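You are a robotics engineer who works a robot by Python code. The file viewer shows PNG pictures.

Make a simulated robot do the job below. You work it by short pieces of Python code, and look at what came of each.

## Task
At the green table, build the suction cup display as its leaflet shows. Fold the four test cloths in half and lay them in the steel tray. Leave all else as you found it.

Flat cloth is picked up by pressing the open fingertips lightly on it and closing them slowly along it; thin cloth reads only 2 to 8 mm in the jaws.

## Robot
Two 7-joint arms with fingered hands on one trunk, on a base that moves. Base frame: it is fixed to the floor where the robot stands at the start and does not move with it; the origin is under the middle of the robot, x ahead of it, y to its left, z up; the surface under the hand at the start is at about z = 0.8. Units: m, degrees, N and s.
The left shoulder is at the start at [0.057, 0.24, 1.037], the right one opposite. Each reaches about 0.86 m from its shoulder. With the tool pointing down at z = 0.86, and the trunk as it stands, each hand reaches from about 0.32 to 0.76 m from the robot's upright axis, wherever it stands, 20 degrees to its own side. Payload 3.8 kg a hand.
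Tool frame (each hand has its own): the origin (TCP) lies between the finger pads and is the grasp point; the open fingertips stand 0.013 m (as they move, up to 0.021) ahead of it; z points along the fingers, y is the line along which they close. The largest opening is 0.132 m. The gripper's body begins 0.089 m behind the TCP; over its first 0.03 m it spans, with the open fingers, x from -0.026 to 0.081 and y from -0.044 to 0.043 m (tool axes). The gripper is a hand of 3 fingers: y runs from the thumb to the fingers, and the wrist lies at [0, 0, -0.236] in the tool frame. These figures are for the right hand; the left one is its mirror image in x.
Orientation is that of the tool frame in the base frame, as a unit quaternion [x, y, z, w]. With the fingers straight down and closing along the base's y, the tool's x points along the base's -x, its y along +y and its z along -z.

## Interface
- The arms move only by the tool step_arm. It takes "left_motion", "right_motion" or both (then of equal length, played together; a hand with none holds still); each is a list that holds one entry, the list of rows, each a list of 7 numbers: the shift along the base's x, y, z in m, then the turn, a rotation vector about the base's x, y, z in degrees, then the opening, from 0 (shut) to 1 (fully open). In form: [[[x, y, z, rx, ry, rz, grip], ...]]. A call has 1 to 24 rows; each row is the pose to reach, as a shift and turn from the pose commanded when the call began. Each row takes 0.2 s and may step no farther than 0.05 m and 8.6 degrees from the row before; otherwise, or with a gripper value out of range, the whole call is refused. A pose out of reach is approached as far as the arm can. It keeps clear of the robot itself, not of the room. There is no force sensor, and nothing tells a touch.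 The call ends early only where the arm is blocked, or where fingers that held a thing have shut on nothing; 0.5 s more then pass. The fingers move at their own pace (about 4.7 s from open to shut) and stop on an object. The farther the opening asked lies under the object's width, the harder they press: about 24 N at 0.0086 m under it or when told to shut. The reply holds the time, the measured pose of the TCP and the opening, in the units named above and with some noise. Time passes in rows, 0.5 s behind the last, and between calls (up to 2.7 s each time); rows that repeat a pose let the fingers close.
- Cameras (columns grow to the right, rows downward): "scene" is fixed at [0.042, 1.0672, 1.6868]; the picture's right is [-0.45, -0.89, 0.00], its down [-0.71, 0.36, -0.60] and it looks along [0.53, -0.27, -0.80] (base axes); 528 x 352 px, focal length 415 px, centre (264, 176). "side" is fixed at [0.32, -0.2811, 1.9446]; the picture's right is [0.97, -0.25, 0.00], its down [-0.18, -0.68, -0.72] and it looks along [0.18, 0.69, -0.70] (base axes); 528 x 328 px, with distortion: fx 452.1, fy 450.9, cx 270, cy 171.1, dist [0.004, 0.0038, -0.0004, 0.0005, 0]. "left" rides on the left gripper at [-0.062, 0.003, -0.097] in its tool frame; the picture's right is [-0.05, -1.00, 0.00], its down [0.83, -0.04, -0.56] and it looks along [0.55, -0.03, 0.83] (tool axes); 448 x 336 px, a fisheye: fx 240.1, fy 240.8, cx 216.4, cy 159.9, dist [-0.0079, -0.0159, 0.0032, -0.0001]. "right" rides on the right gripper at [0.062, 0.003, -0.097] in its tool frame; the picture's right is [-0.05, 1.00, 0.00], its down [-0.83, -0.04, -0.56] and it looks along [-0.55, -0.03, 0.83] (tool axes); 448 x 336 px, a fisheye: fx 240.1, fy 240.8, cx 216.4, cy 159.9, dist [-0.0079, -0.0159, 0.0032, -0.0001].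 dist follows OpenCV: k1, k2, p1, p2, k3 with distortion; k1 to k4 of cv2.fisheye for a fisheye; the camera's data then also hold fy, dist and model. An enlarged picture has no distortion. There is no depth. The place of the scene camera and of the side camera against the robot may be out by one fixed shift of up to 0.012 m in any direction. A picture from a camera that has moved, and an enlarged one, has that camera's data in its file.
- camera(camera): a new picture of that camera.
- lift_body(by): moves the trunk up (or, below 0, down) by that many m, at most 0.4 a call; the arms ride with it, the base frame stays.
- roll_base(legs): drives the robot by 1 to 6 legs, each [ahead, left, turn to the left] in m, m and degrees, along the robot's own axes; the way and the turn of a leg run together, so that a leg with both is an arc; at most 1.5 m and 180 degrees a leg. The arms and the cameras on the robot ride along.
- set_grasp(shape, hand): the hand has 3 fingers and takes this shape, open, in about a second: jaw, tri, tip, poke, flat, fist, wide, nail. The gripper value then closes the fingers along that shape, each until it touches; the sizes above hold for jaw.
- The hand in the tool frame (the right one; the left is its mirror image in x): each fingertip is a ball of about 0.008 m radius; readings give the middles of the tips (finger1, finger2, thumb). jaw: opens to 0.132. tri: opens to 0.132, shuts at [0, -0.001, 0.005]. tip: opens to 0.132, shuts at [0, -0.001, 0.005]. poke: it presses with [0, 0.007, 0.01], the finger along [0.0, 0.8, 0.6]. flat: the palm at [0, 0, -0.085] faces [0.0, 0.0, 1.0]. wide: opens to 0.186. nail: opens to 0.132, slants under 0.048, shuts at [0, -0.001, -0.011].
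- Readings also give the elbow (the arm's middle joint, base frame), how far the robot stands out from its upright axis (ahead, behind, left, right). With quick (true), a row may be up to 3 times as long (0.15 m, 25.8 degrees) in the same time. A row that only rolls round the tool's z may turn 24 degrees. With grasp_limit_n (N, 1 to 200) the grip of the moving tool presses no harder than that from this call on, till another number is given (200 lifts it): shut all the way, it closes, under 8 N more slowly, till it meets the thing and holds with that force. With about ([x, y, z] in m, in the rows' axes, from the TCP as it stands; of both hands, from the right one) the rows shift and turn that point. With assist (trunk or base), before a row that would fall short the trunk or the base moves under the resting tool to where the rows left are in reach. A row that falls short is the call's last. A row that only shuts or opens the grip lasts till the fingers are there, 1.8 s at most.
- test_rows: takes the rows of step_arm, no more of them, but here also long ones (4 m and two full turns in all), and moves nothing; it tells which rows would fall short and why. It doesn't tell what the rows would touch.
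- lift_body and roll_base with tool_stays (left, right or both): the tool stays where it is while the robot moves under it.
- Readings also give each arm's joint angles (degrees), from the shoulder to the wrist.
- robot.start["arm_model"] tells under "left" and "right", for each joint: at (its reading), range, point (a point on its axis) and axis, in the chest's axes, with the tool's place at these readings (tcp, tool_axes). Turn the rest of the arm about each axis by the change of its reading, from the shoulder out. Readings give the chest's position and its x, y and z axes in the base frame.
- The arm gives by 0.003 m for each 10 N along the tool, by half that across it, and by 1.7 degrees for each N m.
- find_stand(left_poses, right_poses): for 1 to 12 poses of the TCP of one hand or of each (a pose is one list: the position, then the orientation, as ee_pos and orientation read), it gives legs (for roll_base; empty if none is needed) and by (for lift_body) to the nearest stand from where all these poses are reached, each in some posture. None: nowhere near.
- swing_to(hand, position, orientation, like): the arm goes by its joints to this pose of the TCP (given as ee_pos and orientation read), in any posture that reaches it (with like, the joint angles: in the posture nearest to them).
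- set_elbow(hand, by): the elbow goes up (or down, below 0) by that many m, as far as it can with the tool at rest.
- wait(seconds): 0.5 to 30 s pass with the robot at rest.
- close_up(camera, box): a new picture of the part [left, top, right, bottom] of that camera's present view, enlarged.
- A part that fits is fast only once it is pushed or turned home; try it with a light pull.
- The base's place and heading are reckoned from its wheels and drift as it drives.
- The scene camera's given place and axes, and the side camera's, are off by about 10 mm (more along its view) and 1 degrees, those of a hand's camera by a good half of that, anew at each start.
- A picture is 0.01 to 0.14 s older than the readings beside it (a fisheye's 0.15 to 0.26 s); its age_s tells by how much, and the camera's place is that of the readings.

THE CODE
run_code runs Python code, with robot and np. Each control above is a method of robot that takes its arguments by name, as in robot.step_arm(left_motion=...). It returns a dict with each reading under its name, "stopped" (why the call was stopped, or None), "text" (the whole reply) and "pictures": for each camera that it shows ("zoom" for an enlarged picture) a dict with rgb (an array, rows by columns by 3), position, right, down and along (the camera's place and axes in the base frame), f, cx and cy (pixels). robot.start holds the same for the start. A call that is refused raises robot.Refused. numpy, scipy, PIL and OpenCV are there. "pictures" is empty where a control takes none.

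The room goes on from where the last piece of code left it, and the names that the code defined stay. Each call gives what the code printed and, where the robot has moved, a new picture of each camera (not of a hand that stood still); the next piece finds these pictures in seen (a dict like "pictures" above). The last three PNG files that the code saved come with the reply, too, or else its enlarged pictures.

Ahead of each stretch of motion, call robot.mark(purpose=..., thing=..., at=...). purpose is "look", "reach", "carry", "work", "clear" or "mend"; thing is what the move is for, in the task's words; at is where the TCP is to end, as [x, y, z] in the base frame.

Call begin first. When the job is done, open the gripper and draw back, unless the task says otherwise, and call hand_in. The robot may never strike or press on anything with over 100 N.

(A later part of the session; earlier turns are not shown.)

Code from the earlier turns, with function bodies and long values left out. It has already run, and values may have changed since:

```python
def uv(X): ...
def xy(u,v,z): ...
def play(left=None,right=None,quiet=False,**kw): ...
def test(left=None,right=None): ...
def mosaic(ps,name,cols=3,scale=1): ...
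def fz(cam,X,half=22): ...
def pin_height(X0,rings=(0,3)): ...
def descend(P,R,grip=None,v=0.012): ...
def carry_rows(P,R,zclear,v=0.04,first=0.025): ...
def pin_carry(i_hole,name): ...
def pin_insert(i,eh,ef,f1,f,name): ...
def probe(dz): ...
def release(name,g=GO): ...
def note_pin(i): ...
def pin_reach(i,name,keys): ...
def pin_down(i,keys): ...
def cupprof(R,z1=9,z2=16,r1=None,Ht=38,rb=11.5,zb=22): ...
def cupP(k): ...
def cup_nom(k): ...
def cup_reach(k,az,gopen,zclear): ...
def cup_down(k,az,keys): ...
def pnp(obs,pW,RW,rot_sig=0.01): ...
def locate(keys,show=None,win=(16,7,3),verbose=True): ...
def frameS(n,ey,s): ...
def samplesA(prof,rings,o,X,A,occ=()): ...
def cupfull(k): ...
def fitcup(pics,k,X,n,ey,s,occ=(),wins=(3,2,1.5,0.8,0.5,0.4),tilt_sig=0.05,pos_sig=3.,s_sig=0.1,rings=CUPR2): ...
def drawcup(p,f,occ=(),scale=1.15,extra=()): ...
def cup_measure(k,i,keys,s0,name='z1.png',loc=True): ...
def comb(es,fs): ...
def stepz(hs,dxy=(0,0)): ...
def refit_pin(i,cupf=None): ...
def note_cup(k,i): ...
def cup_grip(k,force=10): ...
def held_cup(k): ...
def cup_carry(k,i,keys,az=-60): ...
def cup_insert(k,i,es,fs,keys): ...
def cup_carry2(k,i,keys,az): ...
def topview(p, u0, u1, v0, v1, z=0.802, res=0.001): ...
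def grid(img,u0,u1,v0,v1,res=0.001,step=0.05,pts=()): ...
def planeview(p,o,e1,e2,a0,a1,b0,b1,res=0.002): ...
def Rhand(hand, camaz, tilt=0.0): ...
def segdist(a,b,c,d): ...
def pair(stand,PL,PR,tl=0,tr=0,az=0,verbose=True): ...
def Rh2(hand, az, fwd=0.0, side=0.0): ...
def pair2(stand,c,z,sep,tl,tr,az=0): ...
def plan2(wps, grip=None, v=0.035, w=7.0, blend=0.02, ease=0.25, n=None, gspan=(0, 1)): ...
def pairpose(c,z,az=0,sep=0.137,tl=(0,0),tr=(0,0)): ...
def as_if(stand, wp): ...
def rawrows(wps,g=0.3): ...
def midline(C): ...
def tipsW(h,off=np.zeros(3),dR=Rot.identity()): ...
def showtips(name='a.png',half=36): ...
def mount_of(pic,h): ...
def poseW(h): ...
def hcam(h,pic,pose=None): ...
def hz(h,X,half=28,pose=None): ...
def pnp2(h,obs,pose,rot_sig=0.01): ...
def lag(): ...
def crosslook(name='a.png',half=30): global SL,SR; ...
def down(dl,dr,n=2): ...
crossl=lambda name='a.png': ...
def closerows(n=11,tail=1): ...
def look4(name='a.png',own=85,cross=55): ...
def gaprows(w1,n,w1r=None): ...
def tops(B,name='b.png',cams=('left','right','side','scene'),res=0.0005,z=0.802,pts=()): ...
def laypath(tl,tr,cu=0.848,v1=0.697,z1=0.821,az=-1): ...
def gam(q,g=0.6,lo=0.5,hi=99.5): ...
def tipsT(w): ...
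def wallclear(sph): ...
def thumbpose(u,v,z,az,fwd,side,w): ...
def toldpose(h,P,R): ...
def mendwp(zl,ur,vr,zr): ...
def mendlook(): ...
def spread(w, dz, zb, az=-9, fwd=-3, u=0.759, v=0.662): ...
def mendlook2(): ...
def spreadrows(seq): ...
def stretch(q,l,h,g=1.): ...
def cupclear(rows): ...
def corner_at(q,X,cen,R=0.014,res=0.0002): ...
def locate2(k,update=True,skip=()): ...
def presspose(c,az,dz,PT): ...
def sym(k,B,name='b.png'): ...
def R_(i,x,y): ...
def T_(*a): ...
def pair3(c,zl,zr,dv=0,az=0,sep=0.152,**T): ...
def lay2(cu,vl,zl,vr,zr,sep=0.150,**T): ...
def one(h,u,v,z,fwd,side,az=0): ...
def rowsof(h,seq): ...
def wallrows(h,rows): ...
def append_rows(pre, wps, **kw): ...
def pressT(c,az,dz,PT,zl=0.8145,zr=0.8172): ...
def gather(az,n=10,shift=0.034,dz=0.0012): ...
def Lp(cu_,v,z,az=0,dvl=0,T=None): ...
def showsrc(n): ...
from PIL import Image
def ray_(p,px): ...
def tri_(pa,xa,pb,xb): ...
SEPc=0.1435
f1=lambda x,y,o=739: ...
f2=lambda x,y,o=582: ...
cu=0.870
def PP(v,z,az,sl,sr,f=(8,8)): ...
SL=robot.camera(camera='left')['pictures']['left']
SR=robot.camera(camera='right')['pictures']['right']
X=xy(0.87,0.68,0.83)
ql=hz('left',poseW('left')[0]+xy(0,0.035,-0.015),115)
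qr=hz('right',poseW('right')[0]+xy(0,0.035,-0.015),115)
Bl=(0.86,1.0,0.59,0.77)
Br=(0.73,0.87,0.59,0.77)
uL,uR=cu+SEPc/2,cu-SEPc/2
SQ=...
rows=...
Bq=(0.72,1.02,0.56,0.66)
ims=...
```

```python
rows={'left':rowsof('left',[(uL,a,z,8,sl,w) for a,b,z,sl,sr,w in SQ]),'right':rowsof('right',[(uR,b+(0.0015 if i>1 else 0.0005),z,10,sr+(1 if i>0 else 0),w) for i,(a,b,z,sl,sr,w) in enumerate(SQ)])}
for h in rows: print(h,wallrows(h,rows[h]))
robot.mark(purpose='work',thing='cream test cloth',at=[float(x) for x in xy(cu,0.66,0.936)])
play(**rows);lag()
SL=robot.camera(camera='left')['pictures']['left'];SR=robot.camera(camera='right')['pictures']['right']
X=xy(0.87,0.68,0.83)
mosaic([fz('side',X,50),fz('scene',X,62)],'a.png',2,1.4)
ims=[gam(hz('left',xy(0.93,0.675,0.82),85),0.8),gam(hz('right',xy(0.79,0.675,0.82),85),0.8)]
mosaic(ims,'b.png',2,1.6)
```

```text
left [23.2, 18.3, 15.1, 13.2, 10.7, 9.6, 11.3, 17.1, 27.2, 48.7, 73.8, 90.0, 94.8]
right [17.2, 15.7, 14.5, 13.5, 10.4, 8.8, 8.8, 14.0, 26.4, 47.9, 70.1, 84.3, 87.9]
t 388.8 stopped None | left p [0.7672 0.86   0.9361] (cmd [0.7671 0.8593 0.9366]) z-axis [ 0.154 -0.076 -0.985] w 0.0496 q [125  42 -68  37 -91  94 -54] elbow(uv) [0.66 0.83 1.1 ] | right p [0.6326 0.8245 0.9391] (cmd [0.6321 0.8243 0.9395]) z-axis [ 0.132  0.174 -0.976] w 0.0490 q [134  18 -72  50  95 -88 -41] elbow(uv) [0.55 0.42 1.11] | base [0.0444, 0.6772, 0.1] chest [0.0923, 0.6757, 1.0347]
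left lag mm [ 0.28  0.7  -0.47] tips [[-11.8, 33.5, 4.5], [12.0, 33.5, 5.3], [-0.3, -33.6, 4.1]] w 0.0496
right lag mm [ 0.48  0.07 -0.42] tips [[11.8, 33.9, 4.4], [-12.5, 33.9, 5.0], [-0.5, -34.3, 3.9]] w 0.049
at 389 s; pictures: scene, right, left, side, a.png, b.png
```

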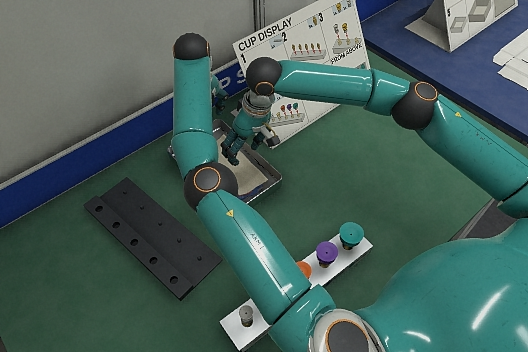

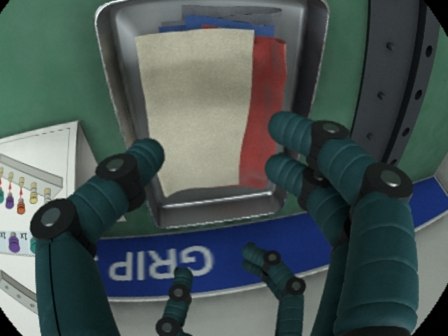

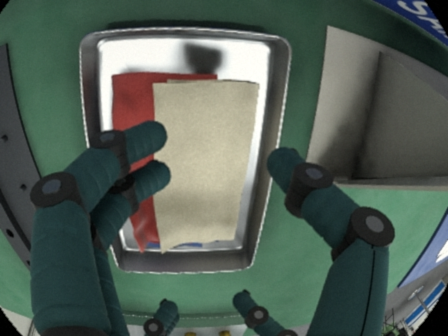

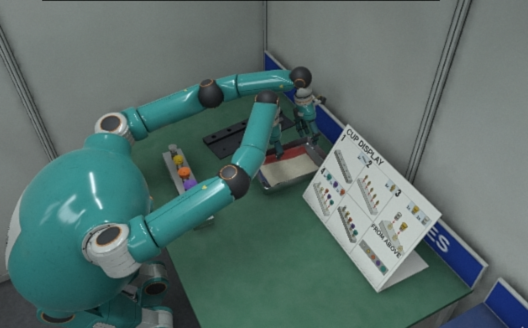

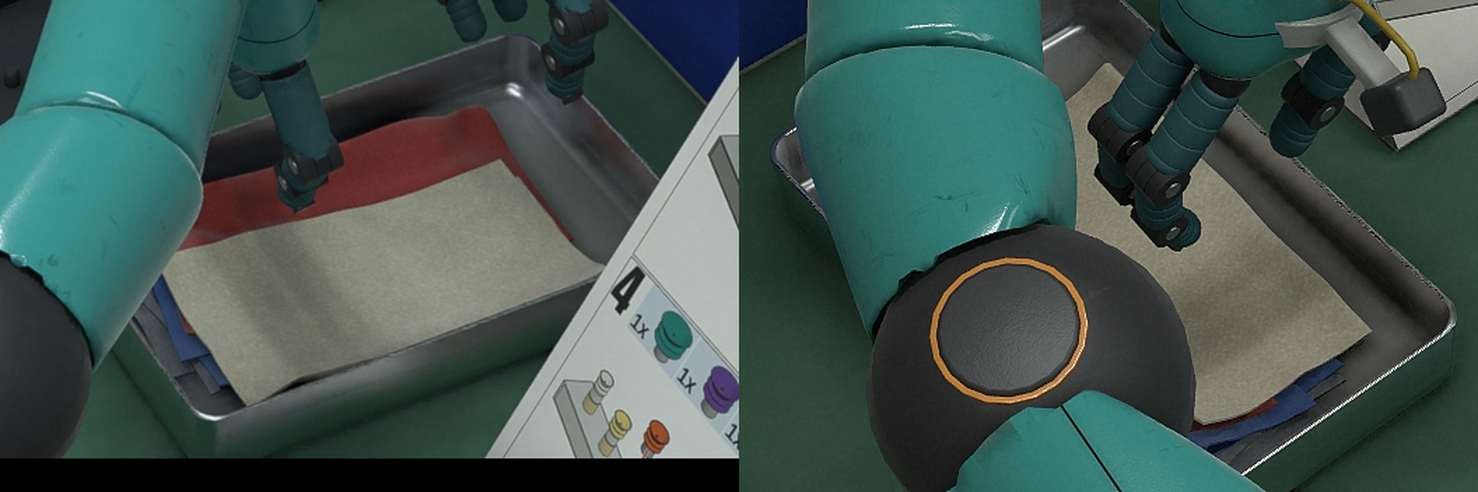

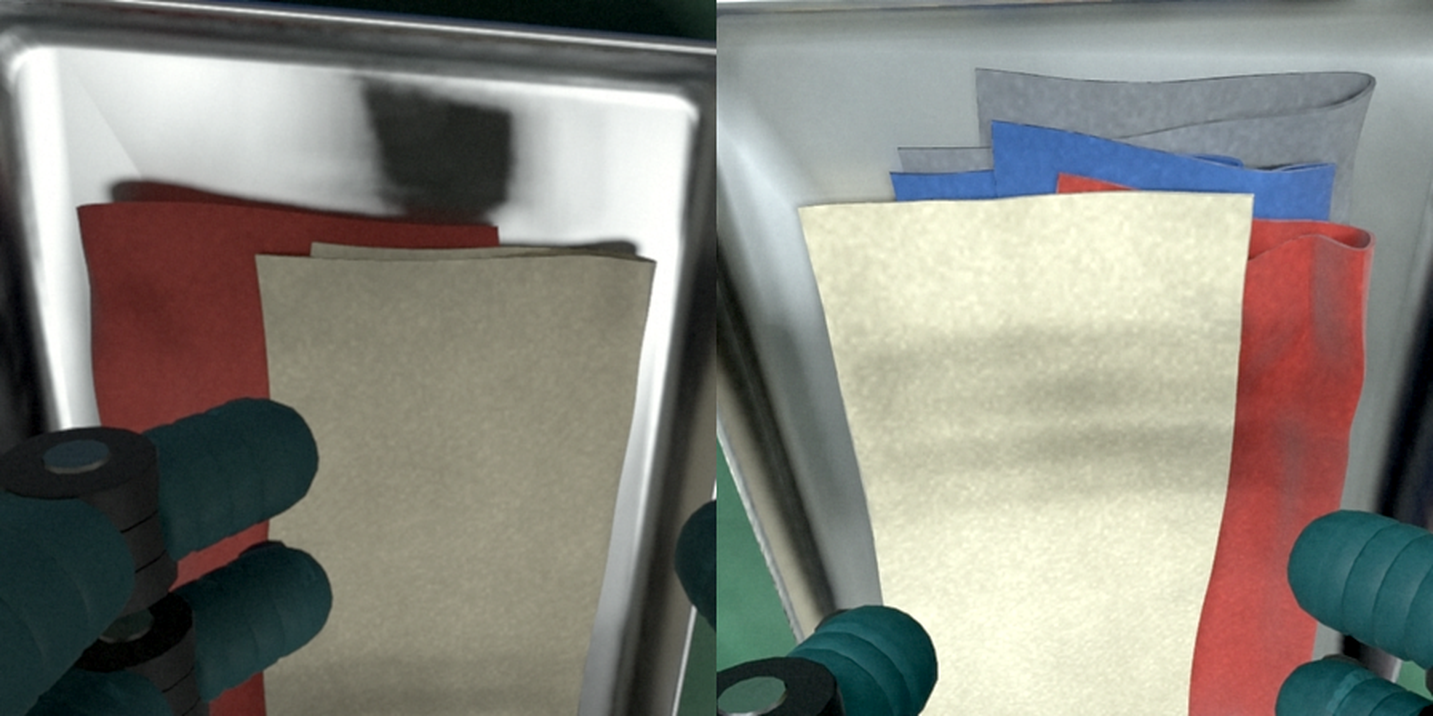

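```python
B=(0.72,1.02,0.57,0.79)
tops(B,'a.png',cams=('left','right'),z=0.82,res=0.0004,pts=[(0.7355,0.59),(0.7355,0.7655),(1.007,0.59),(1.007,0.7655)])
print('near top corner',uv(tri_(ims[1],((1253-717)/1.6,194/1.6),fz('side',X,50),(161/1.4,252/1.4))).round(4))
print('near fold',uv(tri_(ims[1],((800-717)/1.6,208/1.6),fz('side',X,50),(245/1.4,404/1.4))).round(4))
print('far top corner',uv(tri_(ims[0],(257/1.6,255/1.6),fz('side',X,50),(500/1.4,159/1.4))).round(4))
print('far bottom corner',uv(tri_(ims[0],(312/1.6,243/1.6),fz('side',X,50),(518/1.4,176/1.4))).round(4))
print('red far fold',uv(tri_(ims[0],(78/1.6,207/1.6),fz('side',X,50),(485/1.4,107/1.4))).round(4))
pl,Rl=one('left',0.72,0.84,1.04,12,6);pr,Rr=one('right',0.68,0.46,1.04,12,-6)
pl0,Rl0=one('left',0.88,0.70,1.00,10,7);pr0,Rr0=one('right',0.76,0.62,1.00,11,-8)
rows=plan2([(pl0,Rl0,pr0,Rr0),(pl,Rl,pr,Rr)],grip=1.0,v=0.028,blend=0.05)
print(len(rows['left']),test(**rows),cupclear(rows))
```

```text
near top corner [0.7689 0.7084 0.8358]
near fold [0.7678 0.6166 0.815 ]
far top corner [0.9629 0.7067 0.8162]
far bottom corner [0.9658 0.6938 0.8137]
red far fold [0.9737 0.7434 0.8195]
15 True [np.float64(0.218), np.float64(0.208)]
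at 389 s; pictures: scene, side, a.png
```

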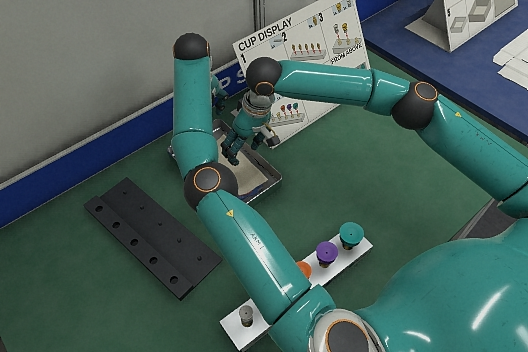

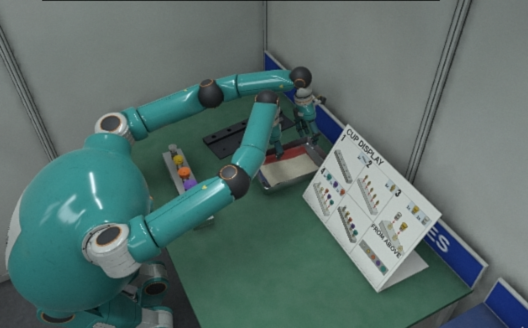

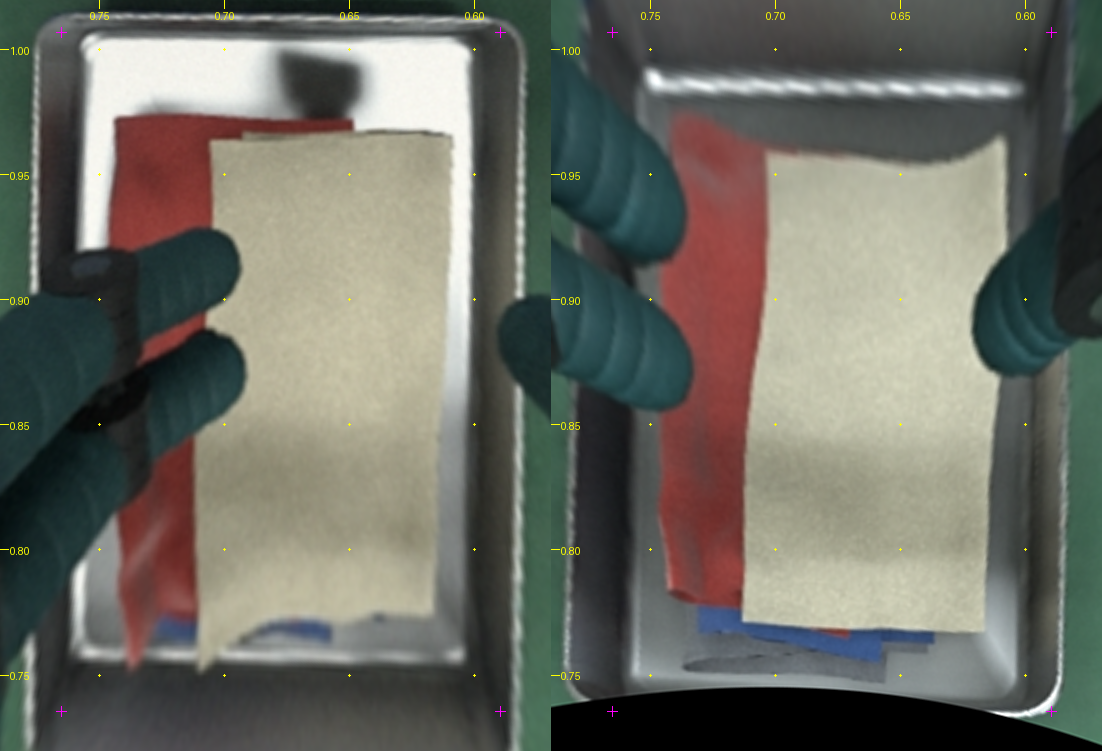

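```python
robot.mark(purpose='clear',thing='steel tray with the test cloths',at=[float(x) for x in pl])
play(**rows)
X=xy(0.87,0.68,0.82);XD=xy(0.505,0.75,0.86)
mosaic([fz('side',X,50),fz('scene',X,62),fz('side',XD,58),fz('scene',XD,95)],'a.png',2,1.4)
```

```text
t 392.2 stopped None | left p [0.5105 0.9841 1.0409] (cmd [0.5099 0.9834 1.0406]) z-axis [ 0.221 -0.047 -0.974] w 0.1317 q [122  95 -55 111 -71 103 -28] elbow(uv) [0.54 1.09 1.14] | right p [0.5636 0.6013 1.0424] (cmd [0.5634 0.601  1.0435]) z-axis [ 0.173  0.15  -0.974] w 0.1319 q [133  59 -63  95 105 -99 -33] elbow(uv) [0.47 0.21 1.16] | base [0.0444, 0.6772, 0.1] chest [0.0921, 0.6757, 1.036]
at 392 s; pictures: scene, right, left, side, a.png
```

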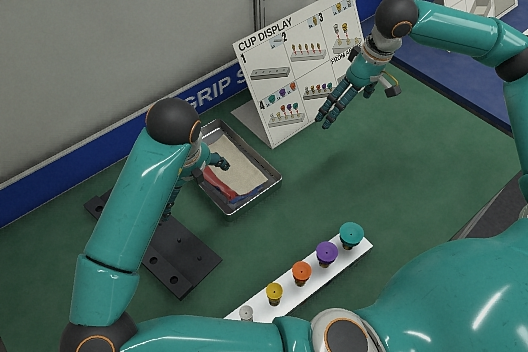

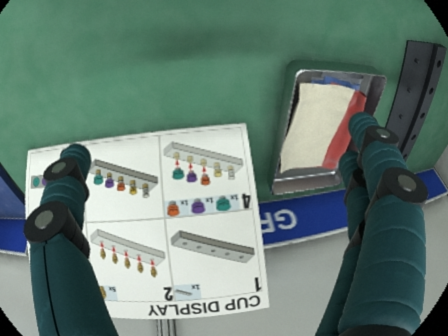

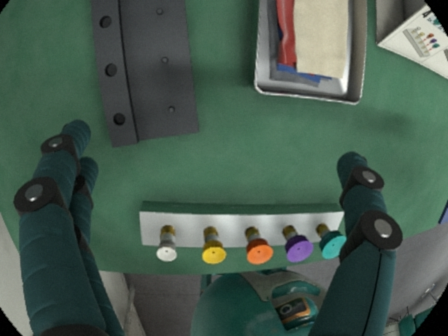

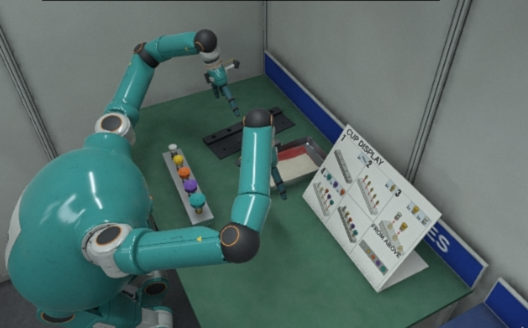

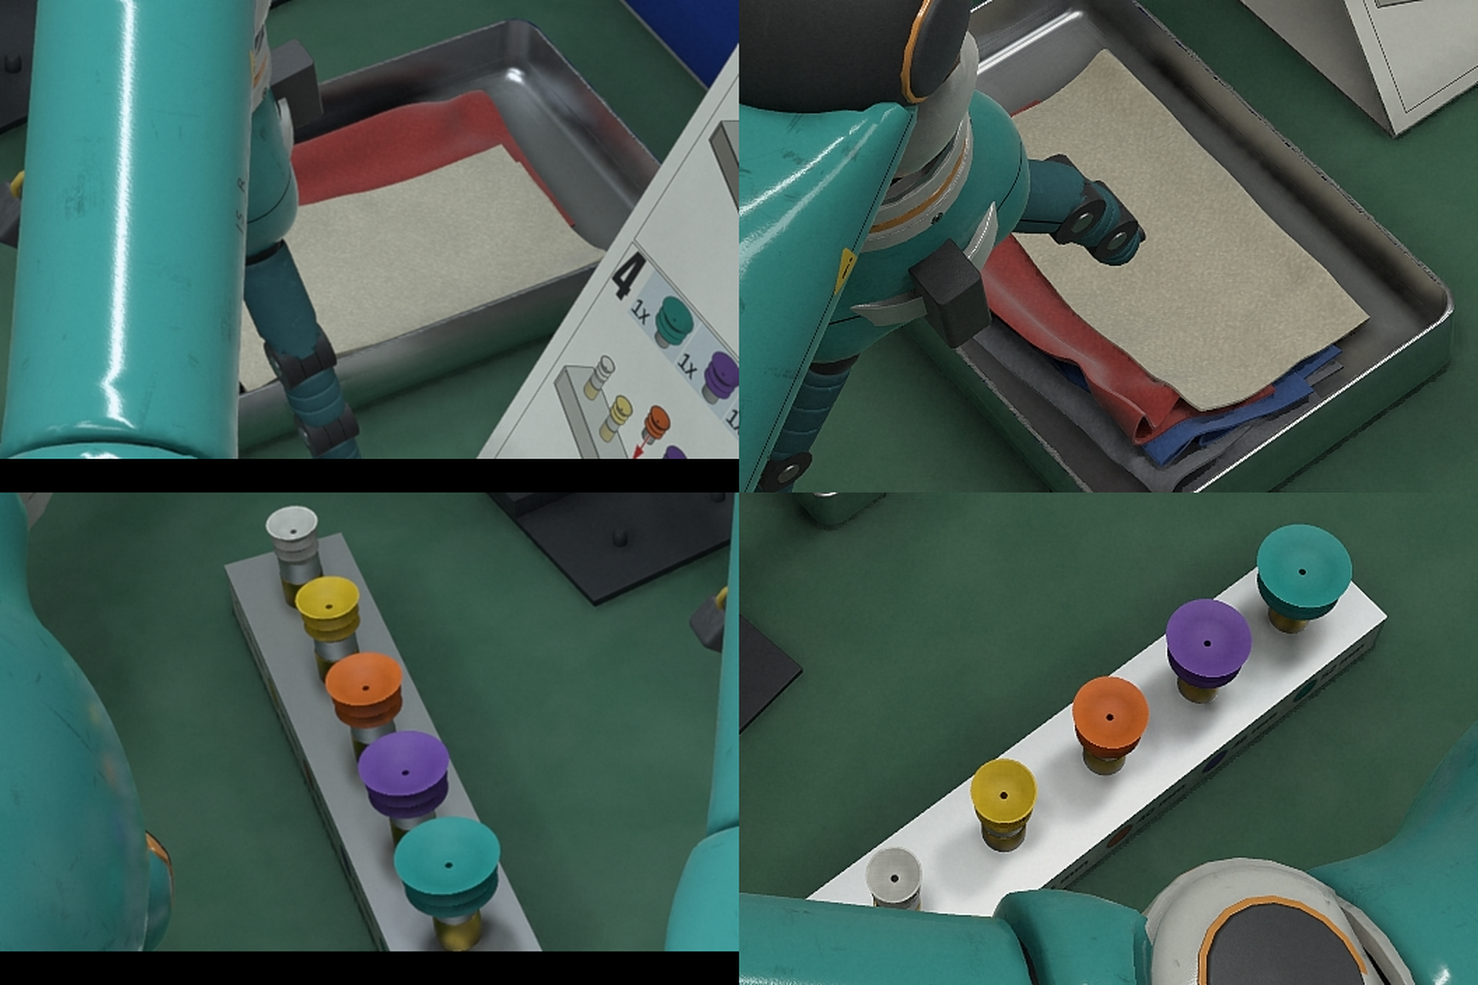

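```python
a0=robot.start['pictures']['scene']['rgb'];a1=robot.camera(camera='scene')['pictures']['scene']['rgb']
b0=robot.start['pictures']['side']['rgb'];b1=robot.camera(camera='side')['pictures']['side']['rgb']
Image.fromarray(np.vstack([np.hstack([a0,a1]),np.hstack([b0,b1])])).resize((1478,952),Image.LANCZOS).save('a.png')
z1=robot.close_up(camera='side',box=[295,115,455,300])['pictures']['zoom']
z2=robot.close_up(camera='left',box=[130,170,360,290])['pictures']['zoom']
i1=Image.fromarray(z1['rgb']);i2=Image.fromarray(z2['rgb']).rotate(0)
i1=i1.resize((i1.width*2,i1.height*2),Image.LANCZOS);i2=i2.resize((int(i2.width*1.4),int(i2.height*1.4)),Image.LANCZOS)
M=Image.new('RGB',(i1.width+i2.width,max(i1.height,i2.height)));M.paste(i1,(0,0));M.paste(i2,(i1.width,0));M.save('b.png')
```

```text
at 392 s; pictures: a.png, b.png
```

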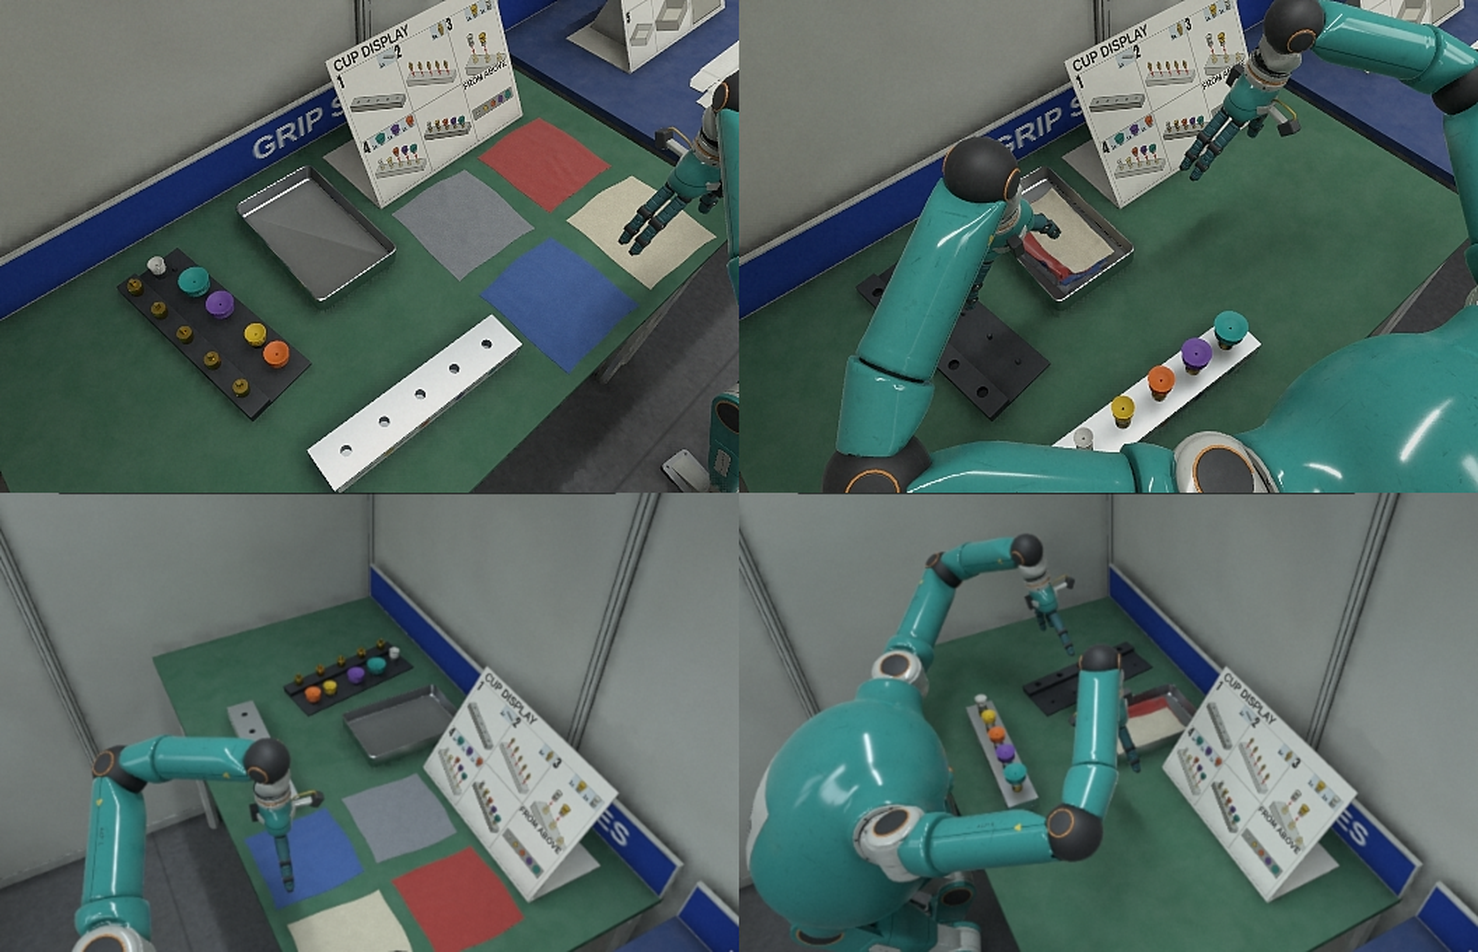

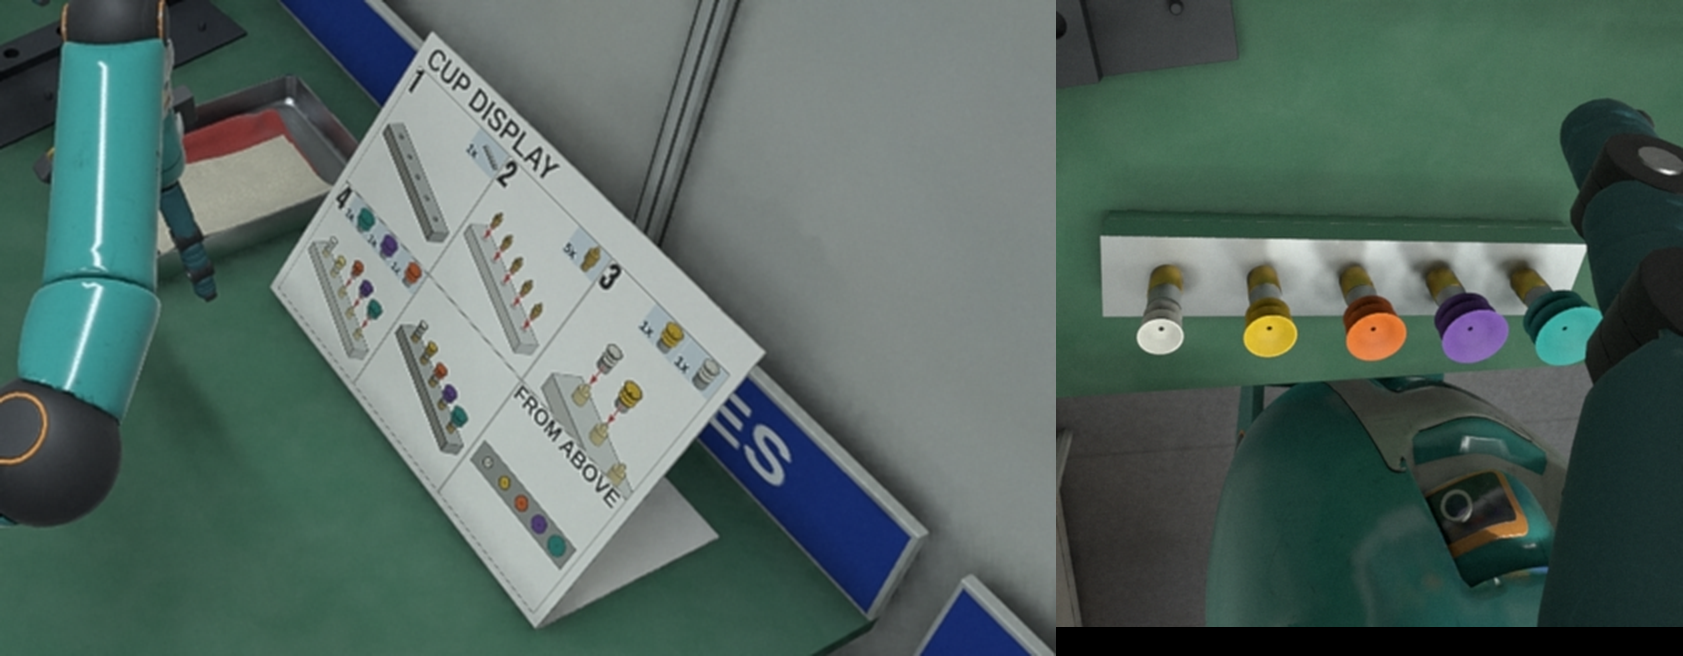

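Request:
hand_in()

```text
Handed in.
```

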